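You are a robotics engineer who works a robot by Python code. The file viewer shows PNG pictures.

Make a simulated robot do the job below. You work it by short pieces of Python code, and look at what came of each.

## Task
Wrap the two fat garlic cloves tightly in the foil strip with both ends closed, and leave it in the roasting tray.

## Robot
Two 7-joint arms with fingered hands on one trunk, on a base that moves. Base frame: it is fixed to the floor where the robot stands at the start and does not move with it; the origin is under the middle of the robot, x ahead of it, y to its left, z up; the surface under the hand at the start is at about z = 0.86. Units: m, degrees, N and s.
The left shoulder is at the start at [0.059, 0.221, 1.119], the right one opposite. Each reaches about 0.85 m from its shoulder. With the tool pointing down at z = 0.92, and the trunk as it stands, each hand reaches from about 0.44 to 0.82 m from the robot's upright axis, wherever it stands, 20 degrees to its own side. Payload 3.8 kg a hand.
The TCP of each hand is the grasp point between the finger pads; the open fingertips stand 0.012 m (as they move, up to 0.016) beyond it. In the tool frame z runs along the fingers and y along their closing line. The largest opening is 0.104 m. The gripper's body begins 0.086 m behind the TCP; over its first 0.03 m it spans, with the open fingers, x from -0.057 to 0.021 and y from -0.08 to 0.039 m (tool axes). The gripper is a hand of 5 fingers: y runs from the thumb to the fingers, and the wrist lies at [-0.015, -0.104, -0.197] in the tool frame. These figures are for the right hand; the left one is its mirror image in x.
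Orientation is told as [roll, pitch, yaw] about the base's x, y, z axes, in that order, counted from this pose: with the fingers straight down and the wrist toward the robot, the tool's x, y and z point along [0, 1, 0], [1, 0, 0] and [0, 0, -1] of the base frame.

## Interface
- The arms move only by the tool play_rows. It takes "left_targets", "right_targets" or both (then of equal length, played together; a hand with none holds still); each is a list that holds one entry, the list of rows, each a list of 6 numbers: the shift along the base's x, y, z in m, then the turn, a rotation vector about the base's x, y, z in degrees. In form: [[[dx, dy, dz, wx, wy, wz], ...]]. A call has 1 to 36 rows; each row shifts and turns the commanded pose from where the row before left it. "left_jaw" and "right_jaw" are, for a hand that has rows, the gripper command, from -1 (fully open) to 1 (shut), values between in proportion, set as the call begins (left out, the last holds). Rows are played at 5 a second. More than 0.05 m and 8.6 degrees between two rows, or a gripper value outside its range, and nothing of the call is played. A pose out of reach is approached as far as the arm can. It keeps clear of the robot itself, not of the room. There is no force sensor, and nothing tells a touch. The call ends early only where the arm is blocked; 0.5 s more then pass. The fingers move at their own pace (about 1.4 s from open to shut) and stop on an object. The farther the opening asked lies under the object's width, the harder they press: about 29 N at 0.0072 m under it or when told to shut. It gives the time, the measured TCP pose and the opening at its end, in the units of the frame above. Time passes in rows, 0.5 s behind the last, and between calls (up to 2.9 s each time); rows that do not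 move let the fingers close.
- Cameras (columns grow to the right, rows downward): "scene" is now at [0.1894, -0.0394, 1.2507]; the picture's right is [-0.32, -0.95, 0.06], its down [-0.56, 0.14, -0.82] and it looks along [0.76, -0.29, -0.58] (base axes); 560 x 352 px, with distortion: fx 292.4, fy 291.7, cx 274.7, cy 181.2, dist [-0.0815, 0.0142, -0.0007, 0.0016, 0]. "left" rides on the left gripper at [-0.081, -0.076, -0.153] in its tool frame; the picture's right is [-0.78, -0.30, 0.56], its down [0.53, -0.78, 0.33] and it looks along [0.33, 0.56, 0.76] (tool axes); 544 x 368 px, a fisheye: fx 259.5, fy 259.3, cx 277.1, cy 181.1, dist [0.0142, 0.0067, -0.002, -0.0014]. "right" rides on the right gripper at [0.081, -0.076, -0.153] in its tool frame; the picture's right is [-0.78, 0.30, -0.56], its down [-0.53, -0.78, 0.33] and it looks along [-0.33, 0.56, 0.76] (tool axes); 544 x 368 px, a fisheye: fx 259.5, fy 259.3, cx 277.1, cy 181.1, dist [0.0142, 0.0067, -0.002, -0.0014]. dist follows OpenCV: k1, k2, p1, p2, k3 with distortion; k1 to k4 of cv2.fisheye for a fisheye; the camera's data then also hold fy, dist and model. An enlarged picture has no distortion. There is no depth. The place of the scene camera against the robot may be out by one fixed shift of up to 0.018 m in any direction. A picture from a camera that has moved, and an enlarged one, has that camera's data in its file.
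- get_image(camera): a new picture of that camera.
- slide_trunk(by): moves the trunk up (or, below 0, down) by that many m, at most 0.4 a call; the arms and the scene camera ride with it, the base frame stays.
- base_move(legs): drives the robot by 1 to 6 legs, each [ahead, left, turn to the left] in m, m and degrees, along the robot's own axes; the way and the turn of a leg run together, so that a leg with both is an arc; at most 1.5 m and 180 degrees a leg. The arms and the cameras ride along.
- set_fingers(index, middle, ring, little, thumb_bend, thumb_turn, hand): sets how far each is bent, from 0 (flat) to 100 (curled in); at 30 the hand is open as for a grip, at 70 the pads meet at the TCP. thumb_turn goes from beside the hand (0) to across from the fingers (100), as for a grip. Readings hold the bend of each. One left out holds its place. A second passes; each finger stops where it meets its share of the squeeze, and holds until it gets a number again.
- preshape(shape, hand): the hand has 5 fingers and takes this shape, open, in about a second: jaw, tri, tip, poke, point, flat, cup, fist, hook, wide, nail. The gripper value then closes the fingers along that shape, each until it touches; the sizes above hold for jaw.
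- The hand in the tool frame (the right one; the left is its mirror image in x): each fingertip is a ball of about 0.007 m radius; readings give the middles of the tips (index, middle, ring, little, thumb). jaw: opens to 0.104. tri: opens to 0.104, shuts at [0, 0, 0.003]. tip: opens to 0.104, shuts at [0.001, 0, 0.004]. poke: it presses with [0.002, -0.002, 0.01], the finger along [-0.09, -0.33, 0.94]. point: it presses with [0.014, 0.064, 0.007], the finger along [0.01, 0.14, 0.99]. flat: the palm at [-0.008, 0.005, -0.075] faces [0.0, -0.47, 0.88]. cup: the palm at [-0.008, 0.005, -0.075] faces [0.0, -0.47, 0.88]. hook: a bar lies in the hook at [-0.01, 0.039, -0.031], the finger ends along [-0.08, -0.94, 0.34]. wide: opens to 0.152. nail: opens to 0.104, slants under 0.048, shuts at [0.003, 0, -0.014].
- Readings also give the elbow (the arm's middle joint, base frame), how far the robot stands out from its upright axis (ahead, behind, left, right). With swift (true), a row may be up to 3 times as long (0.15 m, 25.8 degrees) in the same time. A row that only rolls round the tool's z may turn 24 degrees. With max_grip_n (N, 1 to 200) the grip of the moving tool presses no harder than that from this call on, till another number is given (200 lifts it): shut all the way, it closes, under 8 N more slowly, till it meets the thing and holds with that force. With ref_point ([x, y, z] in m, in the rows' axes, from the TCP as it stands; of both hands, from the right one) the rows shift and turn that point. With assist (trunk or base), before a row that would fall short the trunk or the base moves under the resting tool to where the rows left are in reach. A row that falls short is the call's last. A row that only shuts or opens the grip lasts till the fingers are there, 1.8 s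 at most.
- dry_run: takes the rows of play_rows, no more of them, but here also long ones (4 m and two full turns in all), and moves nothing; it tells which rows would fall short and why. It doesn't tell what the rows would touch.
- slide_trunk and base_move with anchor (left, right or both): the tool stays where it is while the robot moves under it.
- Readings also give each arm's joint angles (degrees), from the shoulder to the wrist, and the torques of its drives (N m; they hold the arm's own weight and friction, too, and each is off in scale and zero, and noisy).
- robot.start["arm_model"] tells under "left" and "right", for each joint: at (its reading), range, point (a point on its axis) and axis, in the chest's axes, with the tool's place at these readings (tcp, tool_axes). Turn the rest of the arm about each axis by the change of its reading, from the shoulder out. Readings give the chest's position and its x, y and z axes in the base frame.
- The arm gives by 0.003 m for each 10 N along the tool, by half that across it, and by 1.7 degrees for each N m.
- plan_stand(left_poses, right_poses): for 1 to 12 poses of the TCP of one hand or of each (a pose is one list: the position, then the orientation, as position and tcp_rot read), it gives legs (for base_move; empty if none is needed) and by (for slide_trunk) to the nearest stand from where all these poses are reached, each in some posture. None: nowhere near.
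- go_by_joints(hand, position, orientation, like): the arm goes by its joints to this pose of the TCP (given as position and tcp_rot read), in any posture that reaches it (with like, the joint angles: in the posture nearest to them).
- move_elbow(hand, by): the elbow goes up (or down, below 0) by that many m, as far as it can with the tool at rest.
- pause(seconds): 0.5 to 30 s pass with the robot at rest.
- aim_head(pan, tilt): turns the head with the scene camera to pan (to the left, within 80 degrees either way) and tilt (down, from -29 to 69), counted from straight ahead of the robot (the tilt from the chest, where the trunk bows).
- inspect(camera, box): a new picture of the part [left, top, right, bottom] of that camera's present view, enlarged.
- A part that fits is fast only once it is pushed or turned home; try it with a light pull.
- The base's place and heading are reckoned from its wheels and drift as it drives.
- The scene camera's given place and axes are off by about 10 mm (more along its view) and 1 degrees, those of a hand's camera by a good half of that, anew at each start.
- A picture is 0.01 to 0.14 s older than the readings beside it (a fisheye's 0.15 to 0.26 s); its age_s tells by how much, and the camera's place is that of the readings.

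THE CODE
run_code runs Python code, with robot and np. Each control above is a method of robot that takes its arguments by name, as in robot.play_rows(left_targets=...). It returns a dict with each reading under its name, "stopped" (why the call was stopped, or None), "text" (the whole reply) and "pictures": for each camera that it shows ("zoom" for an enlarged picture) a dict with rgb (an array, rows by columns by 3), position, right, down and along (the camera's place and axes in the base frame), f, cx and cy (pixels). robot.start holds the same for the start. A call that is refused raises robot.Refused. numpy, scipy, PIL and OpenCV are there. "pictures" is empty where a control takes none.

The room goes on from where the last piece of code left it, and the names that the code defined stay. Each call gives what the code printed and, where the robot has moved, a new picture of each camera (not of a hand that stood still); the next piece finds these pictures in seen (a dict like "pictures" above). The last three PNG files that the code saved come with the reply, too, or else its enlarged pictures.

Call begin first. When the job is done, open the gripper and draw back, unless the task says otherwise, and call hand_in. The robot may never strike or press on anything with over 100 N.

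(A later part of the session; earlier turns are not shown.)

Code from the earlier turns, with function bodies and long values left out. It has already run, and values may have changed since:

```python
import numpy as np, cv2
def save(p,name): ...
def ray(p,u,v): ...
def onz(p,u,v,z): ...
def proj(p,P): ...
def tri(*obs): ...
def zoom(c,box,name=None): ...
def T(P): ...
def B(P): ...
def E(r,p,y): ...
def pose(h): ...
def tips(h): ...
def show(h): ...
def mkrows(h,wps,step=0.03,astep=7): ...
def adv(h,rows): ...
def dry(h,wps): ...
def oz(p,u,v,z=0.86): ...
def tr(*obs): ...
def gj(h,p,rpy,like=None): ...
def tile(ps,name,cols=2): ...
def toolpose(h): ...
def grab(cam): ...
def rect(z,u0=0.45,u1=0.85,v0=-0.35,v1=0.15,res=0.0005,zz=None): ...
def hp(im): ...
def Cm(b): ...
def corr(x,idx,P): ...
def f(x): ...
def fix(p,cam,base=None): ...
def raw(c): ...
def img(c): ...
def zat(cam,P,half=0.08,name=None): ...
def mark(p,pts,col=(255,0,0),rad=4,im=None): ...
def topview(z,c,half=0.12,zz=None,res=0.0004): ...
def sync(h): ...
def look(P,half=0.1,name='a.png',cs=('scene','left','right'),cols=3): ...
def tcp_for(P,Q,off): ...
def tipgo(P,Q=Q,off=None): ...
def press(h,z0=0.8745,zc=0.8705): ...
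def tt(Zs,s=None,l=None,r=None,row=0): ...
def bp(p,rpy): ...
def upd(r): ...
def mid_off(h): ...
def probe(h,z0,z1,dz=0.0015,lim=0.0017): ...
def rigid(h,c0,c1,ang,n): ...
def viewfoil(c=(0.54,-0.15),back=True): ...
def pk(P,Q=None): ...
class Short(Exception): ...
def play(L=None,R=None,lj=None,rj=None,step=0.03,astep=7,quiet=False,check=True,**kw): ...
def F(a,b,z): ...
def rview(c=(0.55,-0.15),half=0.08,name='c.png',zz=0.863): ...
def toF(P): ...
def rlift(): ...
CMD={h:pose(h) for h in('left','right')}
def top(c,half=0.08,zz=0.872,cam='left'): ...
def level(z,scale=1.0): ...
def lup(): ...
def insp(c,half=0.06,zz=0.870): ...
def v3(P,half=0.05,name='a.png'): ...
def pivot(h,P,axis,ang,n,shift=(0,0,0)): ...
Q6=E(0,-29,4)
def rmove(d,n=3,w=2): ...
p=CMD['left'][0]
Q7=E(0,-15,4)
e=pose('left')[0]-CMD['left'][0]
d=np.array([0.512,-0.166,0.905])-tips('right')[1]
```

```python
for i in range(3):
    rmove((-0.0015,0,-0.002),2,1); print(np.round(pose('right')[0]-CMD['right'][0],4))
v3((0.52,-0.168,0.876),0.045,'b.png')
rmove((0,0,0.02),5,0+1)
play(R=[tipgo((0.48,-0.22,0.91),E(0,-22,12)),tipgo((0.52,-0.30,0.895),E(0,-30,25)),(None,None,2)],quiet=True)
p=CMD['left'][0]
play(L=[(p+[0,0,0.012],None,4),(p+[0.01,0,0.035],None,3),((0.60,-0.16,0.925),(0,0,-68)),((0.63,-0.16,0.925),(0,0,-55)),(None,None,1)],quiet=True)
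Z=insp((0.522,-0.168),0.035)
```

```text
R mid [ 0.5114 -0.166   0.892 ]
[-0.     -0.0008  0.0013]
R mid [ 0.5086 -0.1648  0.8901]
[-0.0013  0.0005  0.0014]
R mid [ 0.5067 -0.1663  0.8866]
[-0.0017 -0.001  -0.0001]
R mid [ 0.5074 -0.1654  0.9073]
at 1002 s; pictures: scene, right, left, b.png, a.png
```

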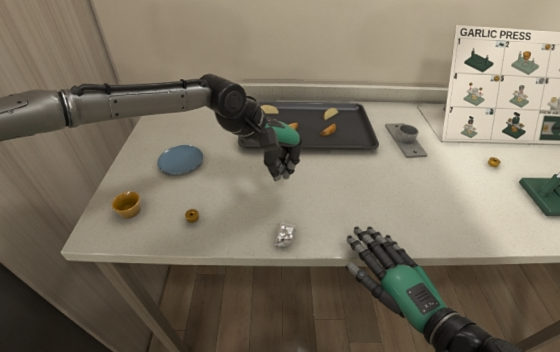

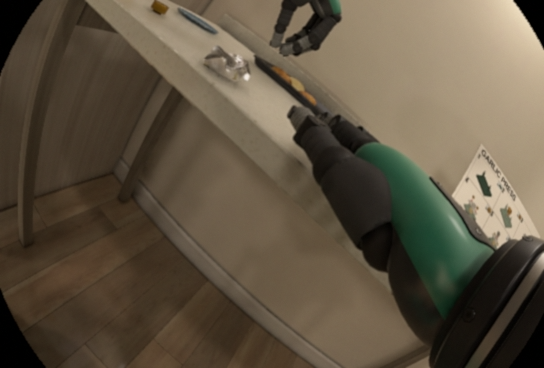

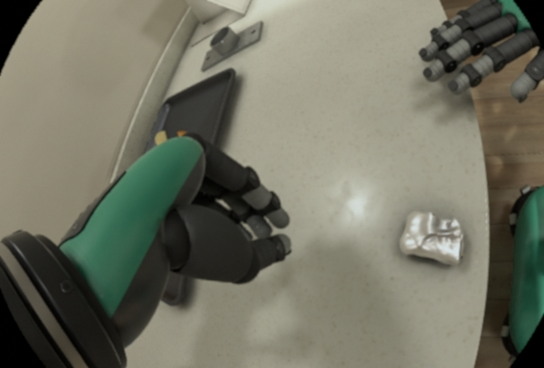

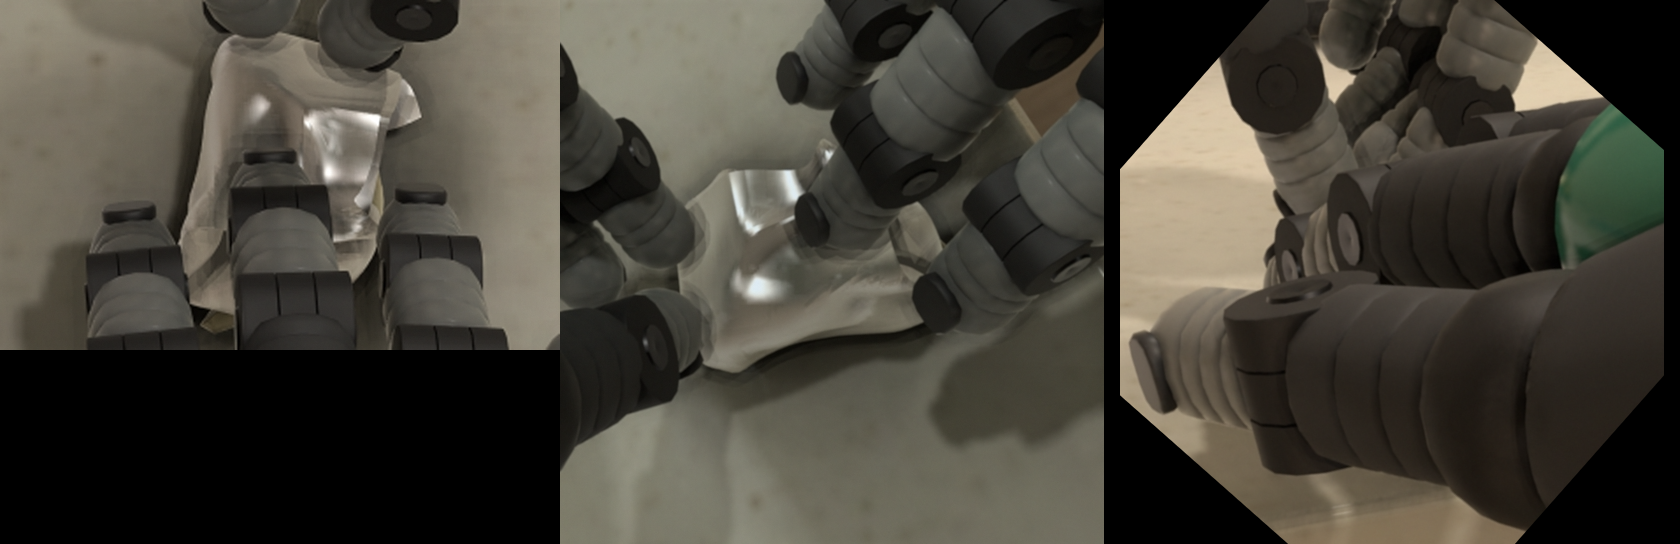

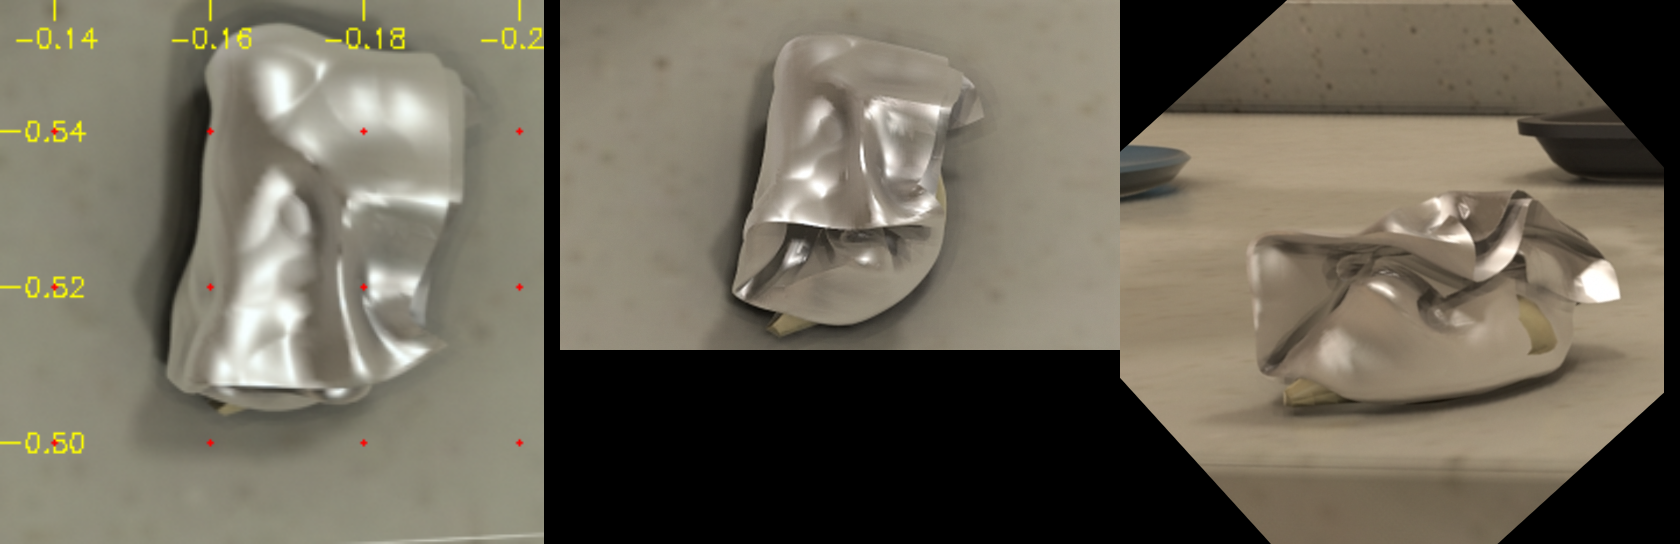

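```python
play(L=[((0.56,-0.16,0.925),(0,0,-80)),((0.512,-0.165,0.91),(0,0,-92),6),(None,None,1)],lj=0.95,quiet=True)
upd(robot.set_fingers(middle=40,ring=40,little=40,hand='left'))
t=tips('left'); d=np.array([0.5085,-0.1645,0.892])-t[[0,4]].mean(0)
p=CMD['left'][0]; play(L=[(p+d,None,5),(None,None,2)])
print(np.round(tips('left'),4))
v3((0.52,-0.168,0.875),0.04,'b.png')
p=CMD['left'][0]; play(L=[(p+[-0.001,0,-0.005],None,4),(None,None,2)])
print(np.round(tips('left')[[0,4]],4))
Z=v3((0.52,-0.168,0.875),0.04)
```

```text
left [ 0.5118 -0.1661  0.8961] [ -0.3   0.2 -91.8] gap 0.0039 bend [69.0, 40.0, 40.0, 43.0, 70.0, 100.0] elbow [0.337 0.19  1.176] q [84.3, 29.2, -98.3, 85.7, 109.4, -48.1, -47.2] t 1007.8
   err [ 0.0005 -0.0001  0.0011] [0.2 0.3 0.2]
[[ 0.5054 -0.1736  0.8923]
 [ 0.5219 -0.2121  0.8922]
 [ 0.5382 -0.2141  0.8958]
 [ 0.5521 -0.2124  0.9085]
 [ 0.5122 -0.1563  0.893 ]]
left [ 0.5122 -0.1669  0.8914] [ -0.2   0.2 -91.8] gap 0.0036 bend [69.0, 40.0, 40.0, 47.0, 70.0, 100.0] elbow [0.333 0.187 1.171] q [83.7, 29.1, -98.4, 85.4, 109.1, -47.7, -47.4] t 1009.7
   err [ 0.0019 -0.0009  0.0014] [0.2 0.2 0.2]
[[ 0.5058 -0.1744  0.8876]
 [ 0.5126 -0.1571  0.8883]]
at 1010 s; pictures: scene, left, b.png, a.png
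```

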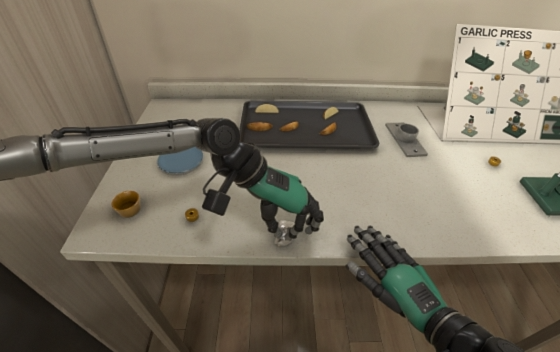

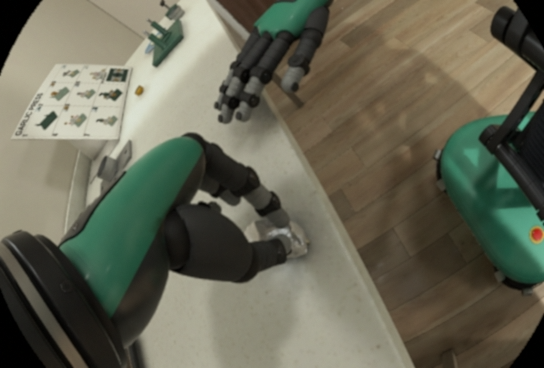

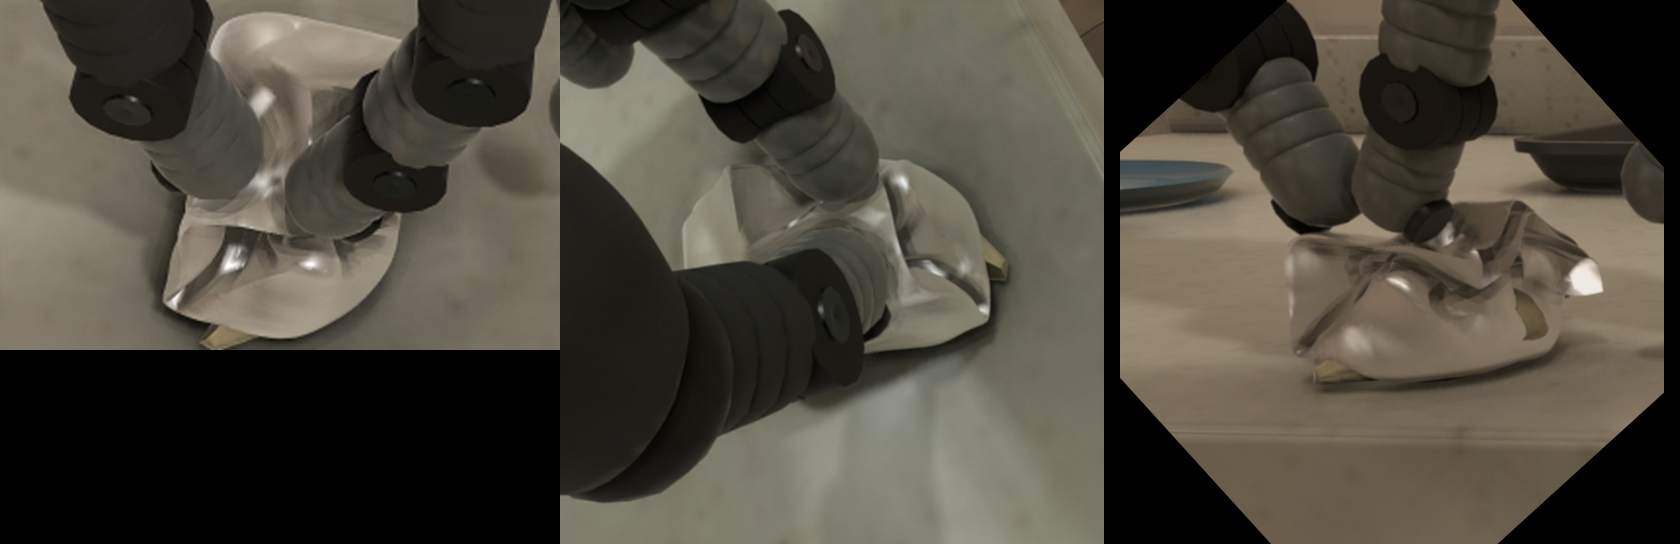

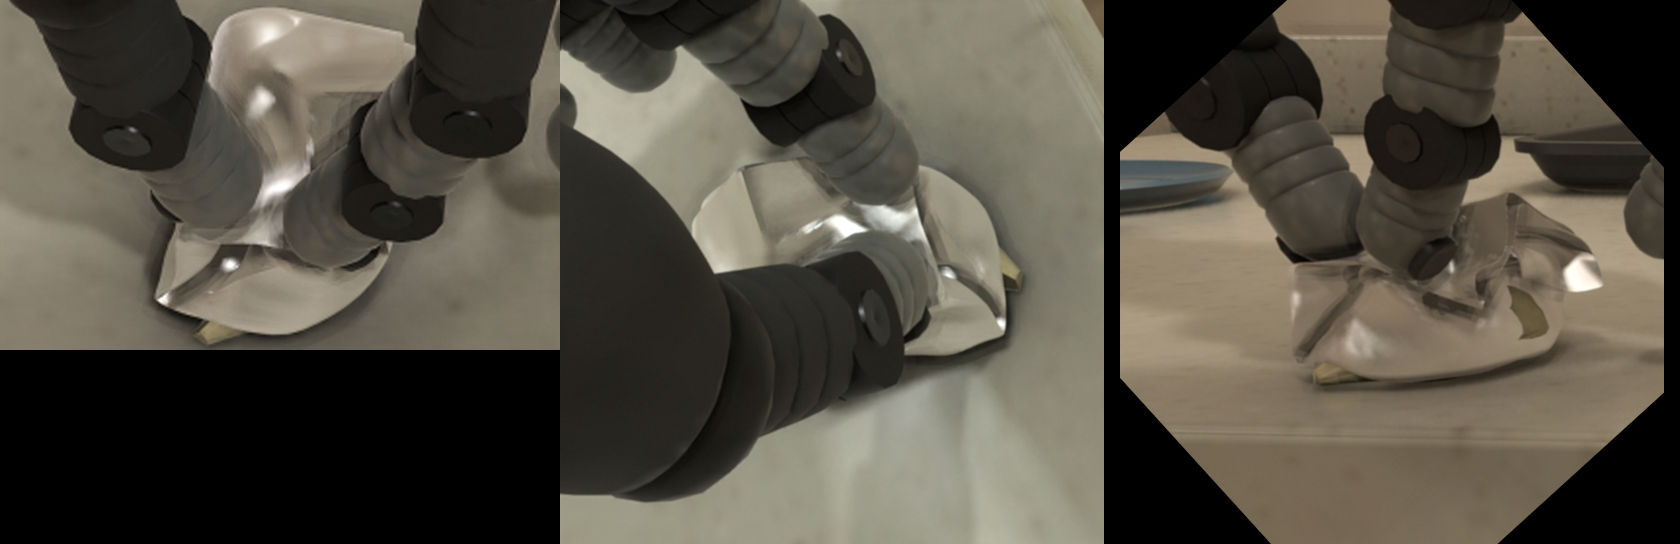

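```python
for i,nm in enumerate(('b.png','a.png')):
    p=CMD['left'][0]; r=play(L=[(p+[-0.001,0,-0.0025],None,3),(None,None,2)])
    print(np.round(tips('left')[[0,4]],4),r['left_joint torques'])
    Z=v3((0.52,-0.168,0.873),0.04,nm)
```

```text
left [ 0.5108 -0.1655  0.888 ] [ -0.2   0.2 -91.8] gap 0.0036 bend [69.0, 40.0, 40.0, 42.0, 70.0, 100.0] elbow [0.337 0.191 1.17 ] q [83.4, 29.2, -98.5, 85.6, 108.8, -47.4, -47.4] t 1011.2
   err [0.0015 0.0004 0.0005] [0.2 0.2 0.2]
[[ 0.5044 -0.173   0.8842]
 [ 0.5116 -0.1568  0.8851]] [15.47, 0.72, 7.56, 0.91, 0.38, 0.5, -0.01]
left [ 0.5091 -0.1651  0.886 ] [ -0.2   0.2 -91.8] gap 0.0035 bend [69.0, 40.0, 40.0, 42.0, 70.0, 100.0] elbow [0.336 0.192 1.169] q [83.2, 29.2, -98.6, 85.6, 108.7, -47.2, -47.5] t 1013.5
   err [0.0008 0.0009 0.001 ] [0.2 0.2 0.2]
[[ 0.5027 -0.1725  0.8822]
 [ 0.5099 -0.1563  0.8831]] [15.31, 0.91, 7.33, 0.83, 0.35, 0.51, -0.02]
at 1014 s; pictures: scene, left, b.png, a.png
```

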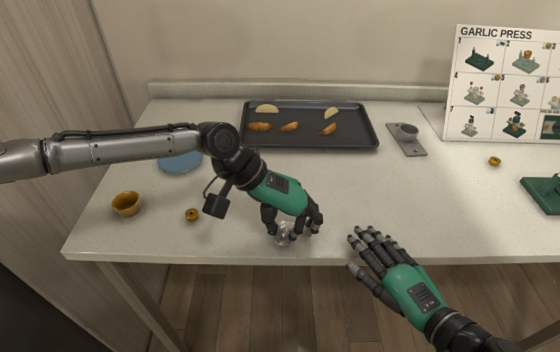

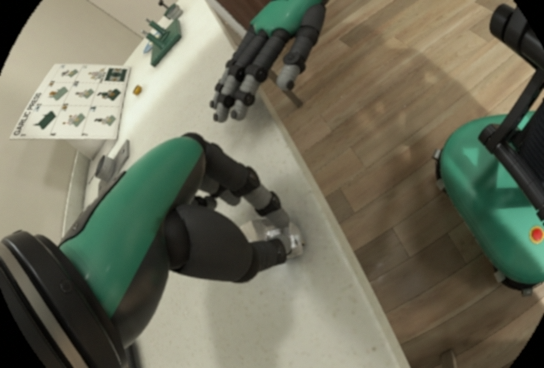

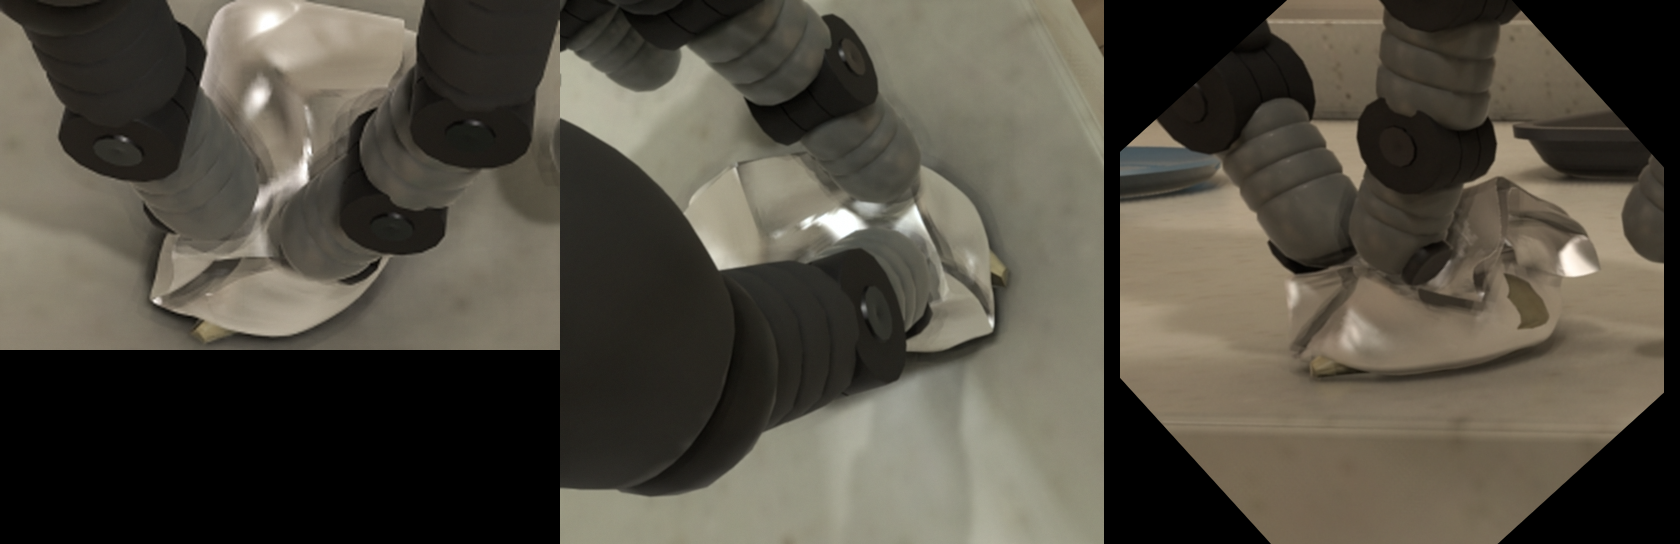

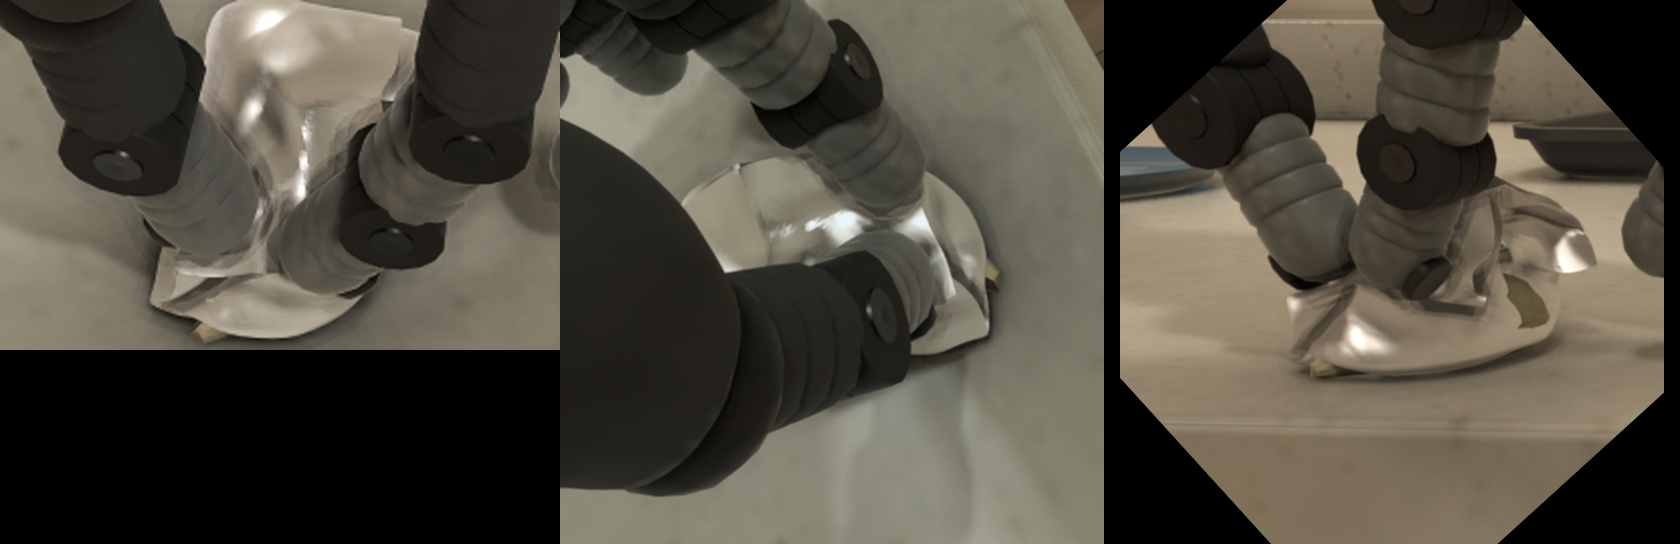

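```python
for i,nm in enumerate(('b.png','a.png')):
    p=CMD['left'][0]; r=play(L=[(p+[-0.0012,0.0005,-0.002],None,3),(None,None,2)])
    print(np.round(tips('left')[[0,4]],4),r['left_joint torques'])
    Z=v3((0.52,-0.168,0.873),0.04,nm)
```

```text
left [ 0.5098 -0.1652  0.8834] [ -0.3   0.2 -91.8] gap 0.0035 bend [69.0, 40.0, 40.0, 42.0, 70.0, 100.0] elbow [0.334 0.187 1.167] q [82.9, 29.3, -98.6, 85.5, 108.6, -47.1, -47.6] t 1014.6
   err [0.0027 0.0003 0.0004] [0.2 0.3 0.2]
[[ 0.5034 -0.1727  0.8796]
 [ 0.5106 -0.1564  0.8805]] [15.11, 1.56, 7.19, 0.57, 0.31, 0.5, 0.0]
left [ 0.5071 -0.1643  0.8822] [ -0.2   0.2 -91.8] gap 0.0035 bend [69.0, 40.0, 40.0, 42.0, 70.0, 100.0] elbow [0.331 0.191 1.169] q [82.8, 29.5, -98.7, 86.0, 108.3, -46.9, -47.5] t 1016.5
   err [0.0011 0.0007 0.0012] [0.2 0.2 0.2]
[[ 0.5006 -0.1718  0.8784]
 [ 0.5078 -0.1555  0.8793]] [14.95, 1.31, 7.22, 0.76, 0.35, 0.43, -0.01]
at 1017 s; pictures: scene, left, b.png, a.png
```

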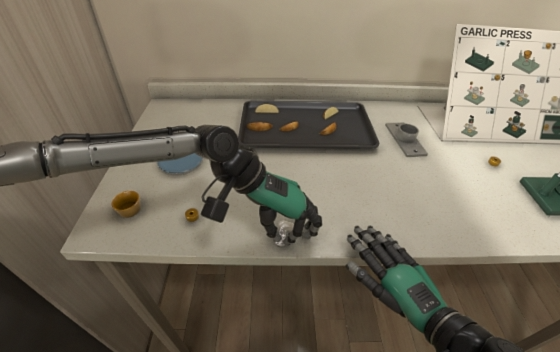

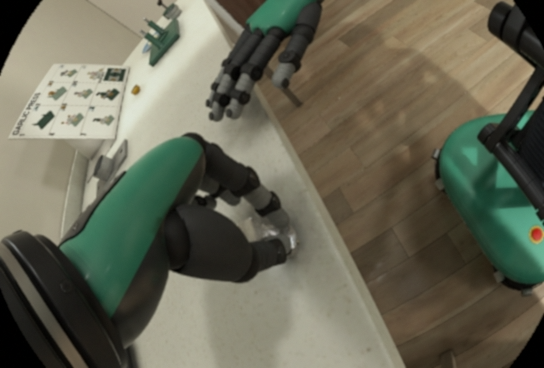

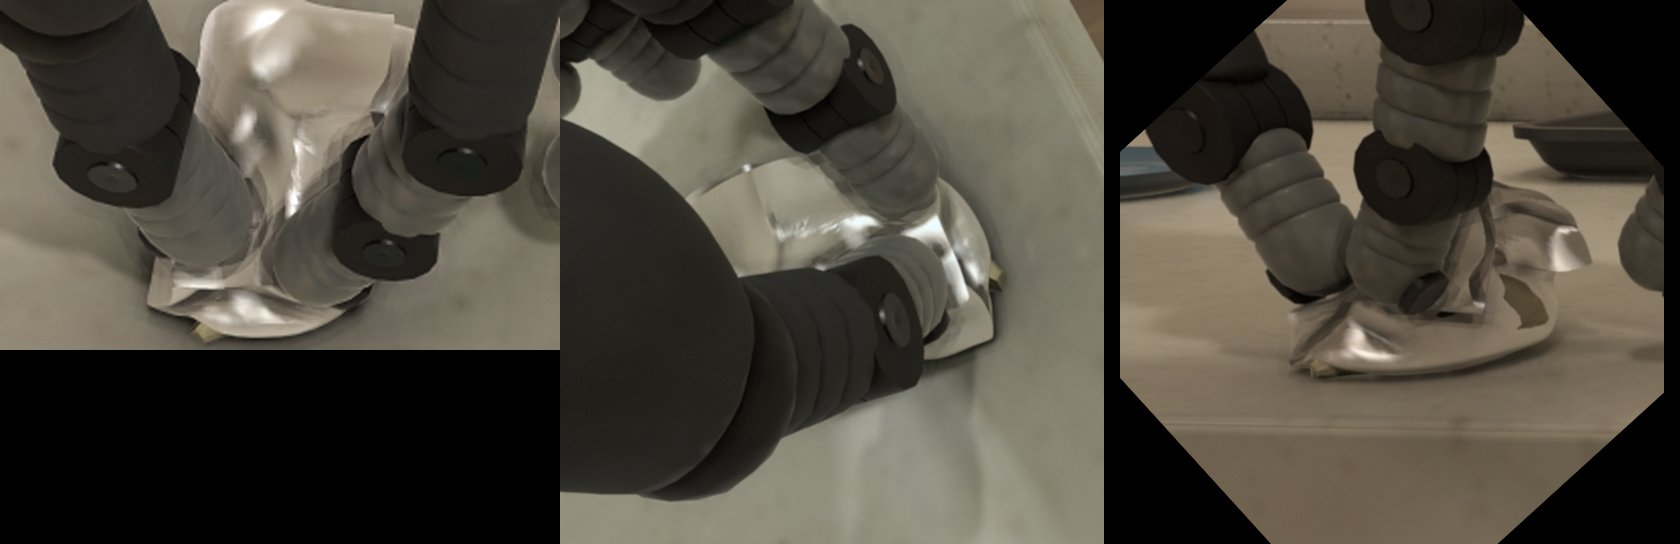

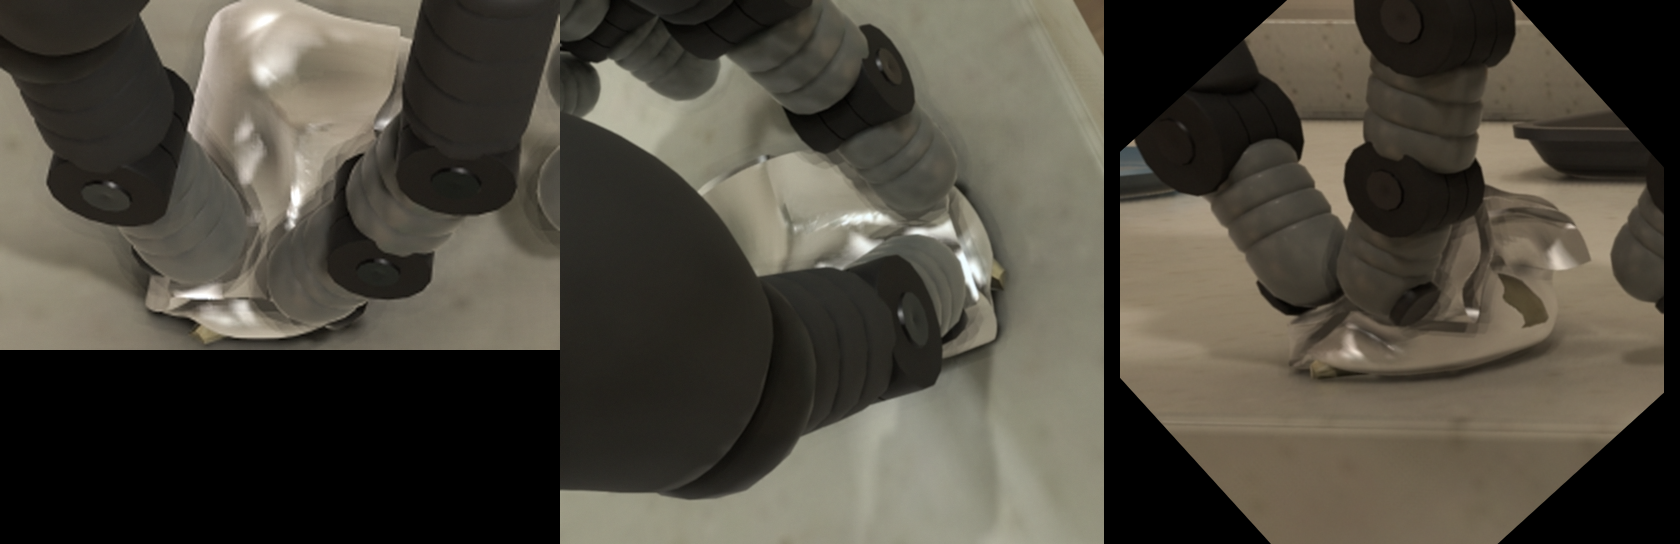

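```python
p=CMD['left'][0]; r=play(L=[(p+[-0.0025,0,-0.002],None,3),(None,None,2)])
print(np.round(tips('left')[[0,4]],4),r['left_joint torques'])
v3((0.52,-0.168,0.873),0.04,'b.png')
p=CMD['left'][0]
play(L=[(p+[-0.001,0,0.012],None,4),(p+[0.0,0,0.045],None,4),((0.58,-0.16,0.93),(0,0,-68)),((0.625,-0.16,0.925),(0,0,-55)),(None,None,1)],quiet=True)
Z=insp((0.522,-0.168),0.035)
```

```text
left [ 0.5055 -0.1632  0.8774] [ -0.2   0.2 -91.8] gap 0.0035 bend [69.0, 40.0, 40.0, 42.0, 70.0, 100.0] elbow [0.332 0.189 1.165] q [82.5, 29.6, -98.9, 86.4, 107.9, -46.5, -47.2] t 1017.7
   err [ 0.0021  0.0018 -0.0016] [0.2 0.2 0.2]
[[ 0.4991 -0.1707  0.8736]
 [ 0.5063 -0.1544  0.8745]] [14.99, 1.2, 7.28, 0.98, 0.33, 0.47, -0.03]
at 1021 s; pictures: scene, left, b.png, a.png
```

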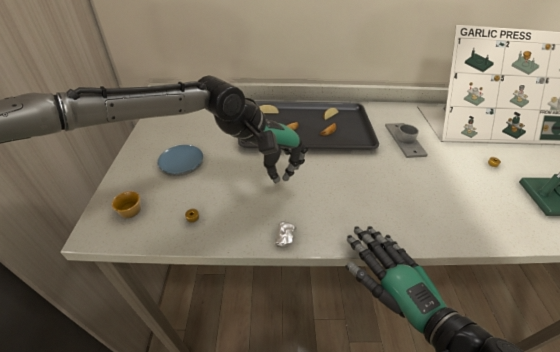

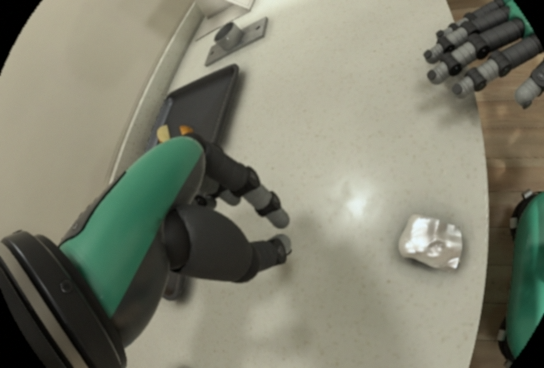

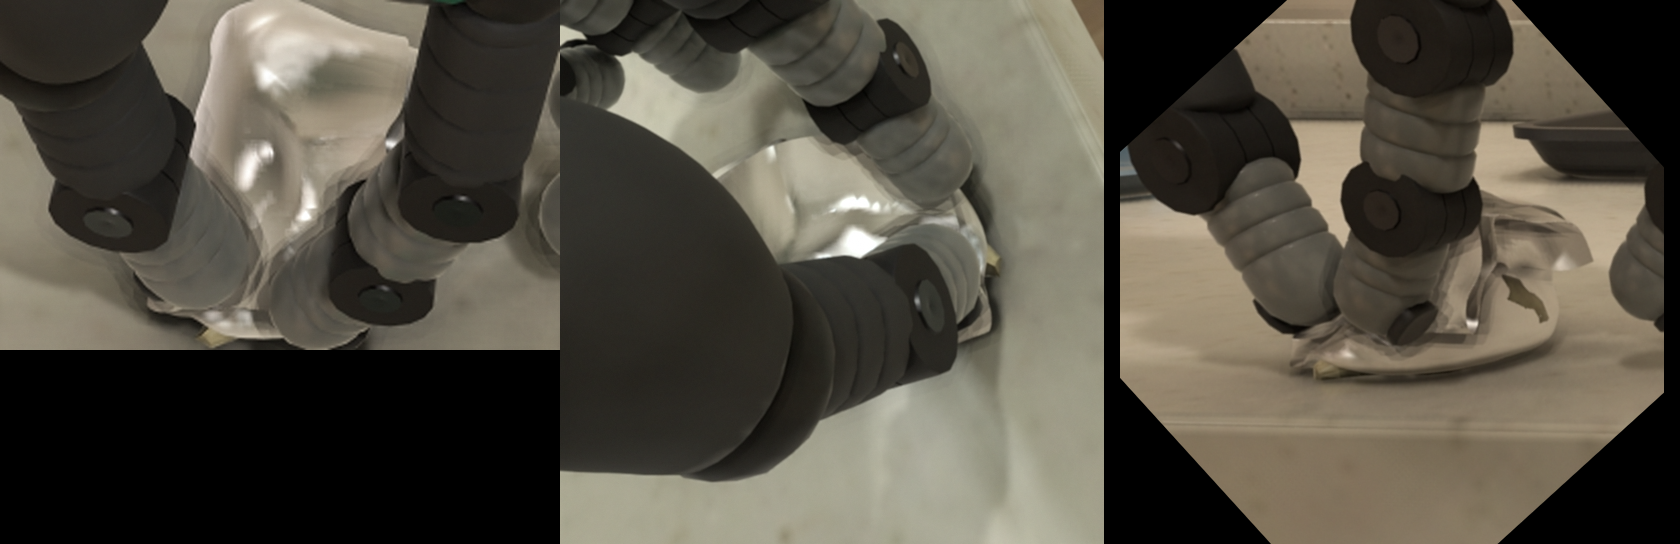

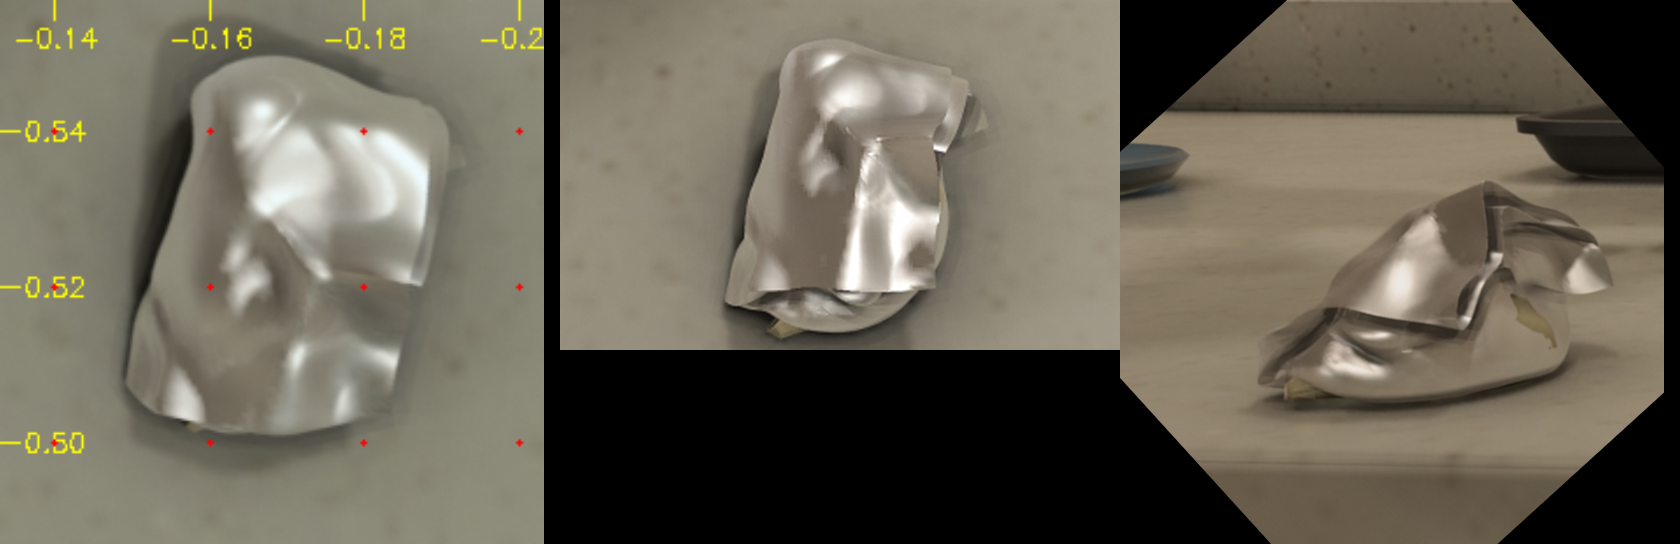

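```python
play(L=[((0.57,-0.17,0.93),(0,0,-85)),((0.527,-0.175,0.915),(0,0,-97),6),(None,None,2)],lj=0.8,max_grip_n=10,quiet=True)
t=tips('left'); print(np.round(t,4))
d=np.array([0.5255,-0.1635,0.895])-t[4]
p=CMD['left'][0]; play(L=[(p+d,None,6),(None,None,2)])
print(np.round(tips('left'),4))
Z=v3((0.525,-0.172,0.877),0.04)
P=tips('left')[4]+(CMD['left'][0]-pose('left')[0])
print(dry('left',pivot('left',P,(0.993,-0.122,0),27,9))['text'][:200])
```

```text
[[ 0.5207 -0.1865  0.9114]
 [ 0.5377 -0.1886  0.9111]
 [ 0.5536 -0.1917  0.9153]
 [ 0.5694 -0.1954  0.9273]
 [ 0.5302 -0.1627  0.9124]]
left [ 0.5233 -0.1741  0.8982] [  0.3   0.3 -97. ] gap 0.0108 bend [66.0, 66.0, 65.0, 66.0, 66.0, 100.0] elbow [0.343 0.174 1.167] q [82.3, 25.3, -95.0, 79.3, 111.3, -53.2, -55.0] t 1025.5
   err [0.001  0.0016 0.0006] [ 0.3 -0.3 -0. ]
[[ 0.5156 -0.1853  0.8946]
 [ 0.5326 -0.1874  0.8943]
 [ 0.5485 -0.1904  0.8985]
 [ 0.5643 -0.1942  0.9105]
 [ 0.5251 -0.1615  0.8956]]
every row is in reach
left fingertips at the last pose, as now bent (base frame): [[0.409, -0.365, 0.883], [0.424, -0.374, 0.883], [0.436, -0.384, 0.886], [0.447, -0.398, 0.896], [0.425, -0.349, 0.895]]
every row is in reach
left fingertips at the last pose, as now bent (base frame): [[0.409, -0.365, 0.883], [0.424, -0.374, 0.883], [0.436, -0.384, 0.886], [0.447, -0.398, 0.896], [0.425, -0.349, 0.895
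at 1026 s; pictures: scene, left, a.png
```

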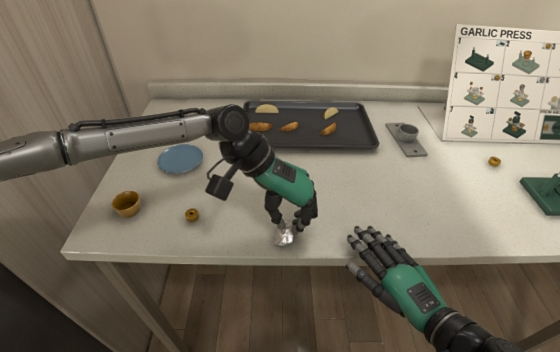

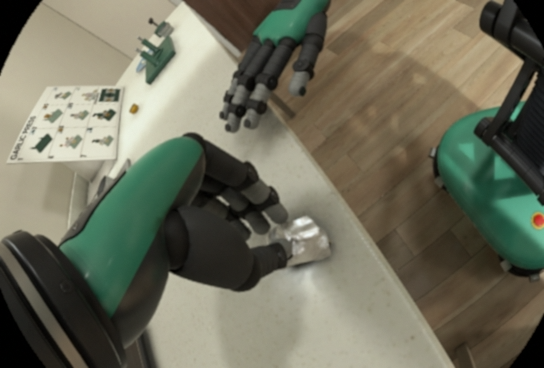

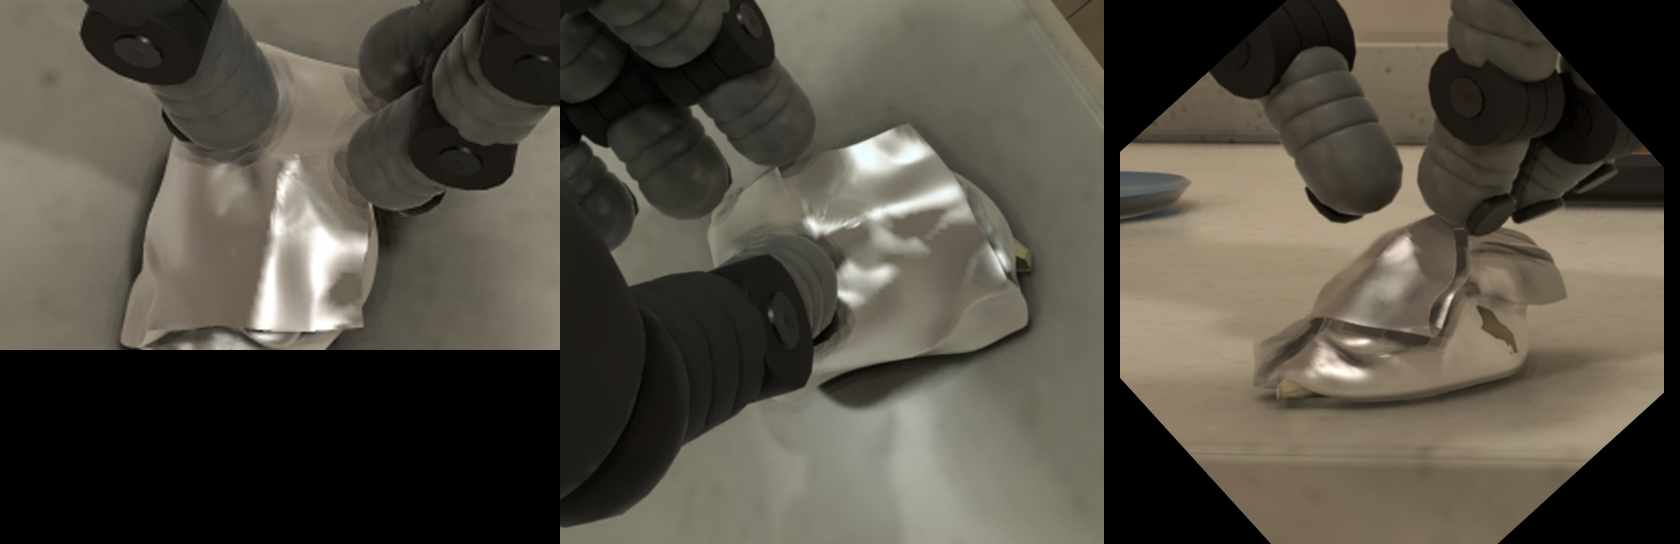

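```python
p=CMD['left'][0]; r=play(L=[(p+[0.003,0,0.002],None,2),(p+[0.003,0,-0.0055],None,4),(None,None,2)])
print(np.round(tips('left')[[0,1,4]],4),r['left_joint torques'])
v3((0.525,-0.172,0.877),0.04,'b.png')
P=tips('left')[4]+(CMD['left'][0]-pose('left')[0])
r=play(L=pivot('left',P,(0.993,-0.122,0),22,9,shift=(0,-0.003,0))+[(None,None,2)])
print(np.round(tips('left')[[0,1,4]],4),r['left_joint torques'])
Z=v3((0.525,-0.172,0.877),0.04)
```

```text
left [ 0.5271 -0.1736  0.8914] [  0.3   0.3 -97. ] gap 0.0108 bend [66.0, 66.0, 65.0, 66.0, 66.0, 100.0] elbow [0.342 0.17  1.162] q [81.4, 24.6, -94.6, 77.5, 111.3, -53.4, -56.2] t 1027.6
   err [ 0.0017  0.0022 -0.0007] [ 0.3 -0.3 -0. ]
[[ 0.5194 -0.1847  0.8878]
 [ 0.5364 -0.1868  0.8875]
 [ 0.5289 -0.1609  0.8888]] [16.08, 1.18, 7.32, 0.77, 0.46, 0.36, 0.0]
left [ 0.5273 -0.1777  0.8868] [ -0.   22.4 -96.7] gap 0.0087 bend [66.0, 66.0, 65.0, 66.0, 67.0, 100.0] elbow [0.363 0.102 1.2  ] q [89.9, 10.9, -104.9, 71.2, 101.2, -62.5, -40.3] t 1030.0
   err [ 0.0019  0.0011 -0.0003] [ 0.4 -0.   0.3]
[[ 0.5199 -0.1867  0.879 ]
 [ 0.5369 -0.1885  0.8786]
 [ 0.529  -0.165   0.8892]] [16.81, 0.79, 6.92, -0.23, 0.21, 0.29, -0.01]
at 1030 s; pictures: scene, left, b.png, a.png
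```

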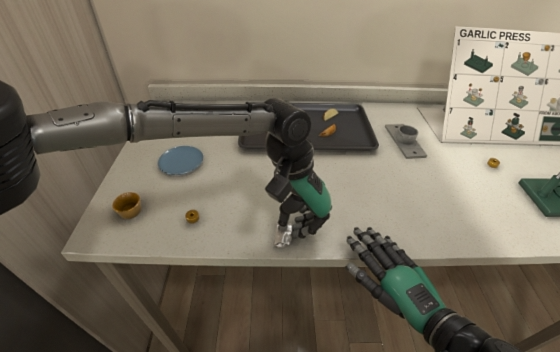

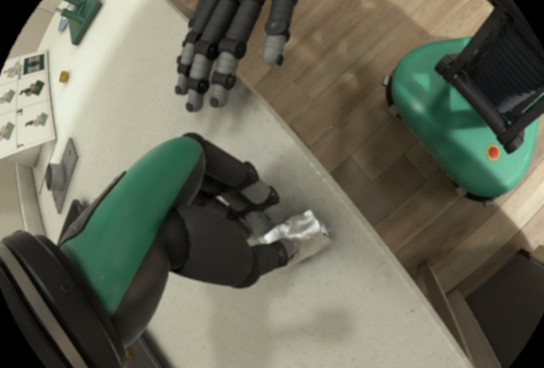

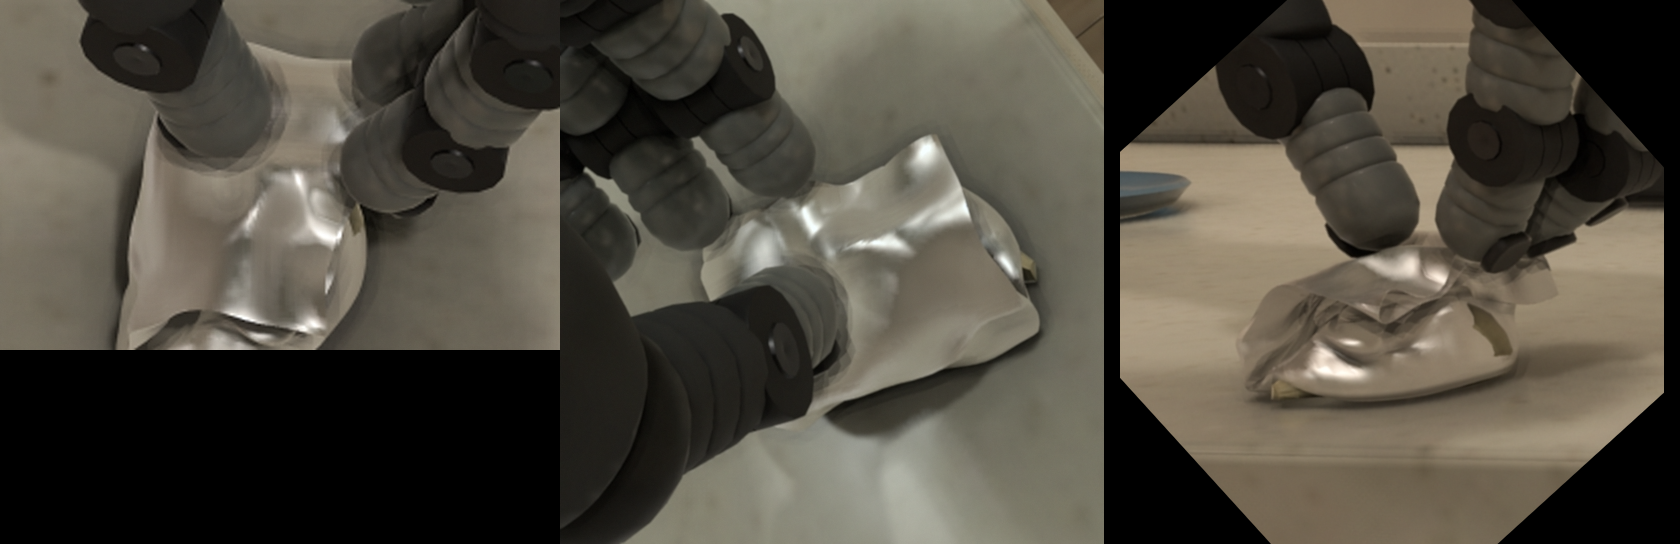

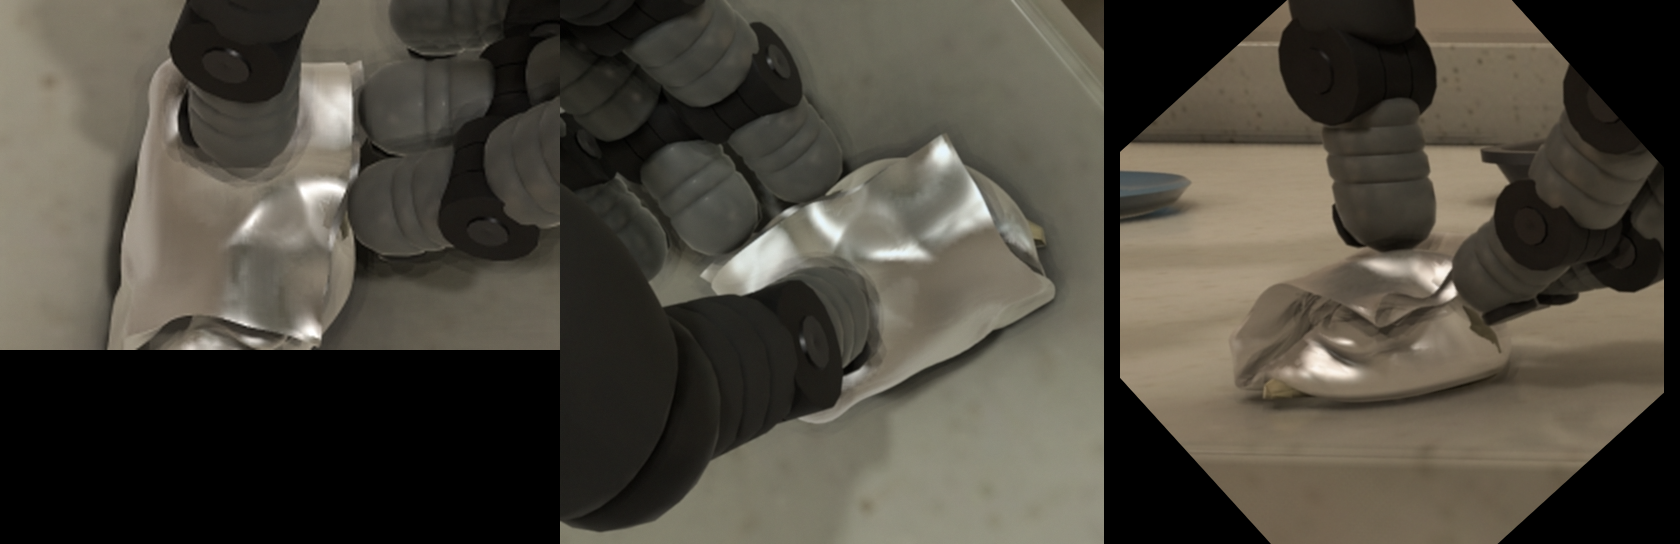

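```python
upd(robot.set_fingers(index=58,middle=58,ring=58,little=58,hand='left'))
p=CMD['left'][0]
play(L=[(p+[0,0,0.012],None,4),(p+[0.0,0,0.045],None,4),((0.58,-0.16,0.93),(0,0,-68)),((0.625,-0.16,0.925),(0,0,-55)),(None,None,1)],quiet=True)
Z=insp((0.522,-0.168),0.035)
```

```text
at 1039 s; pictures: scene, left, a.png
```

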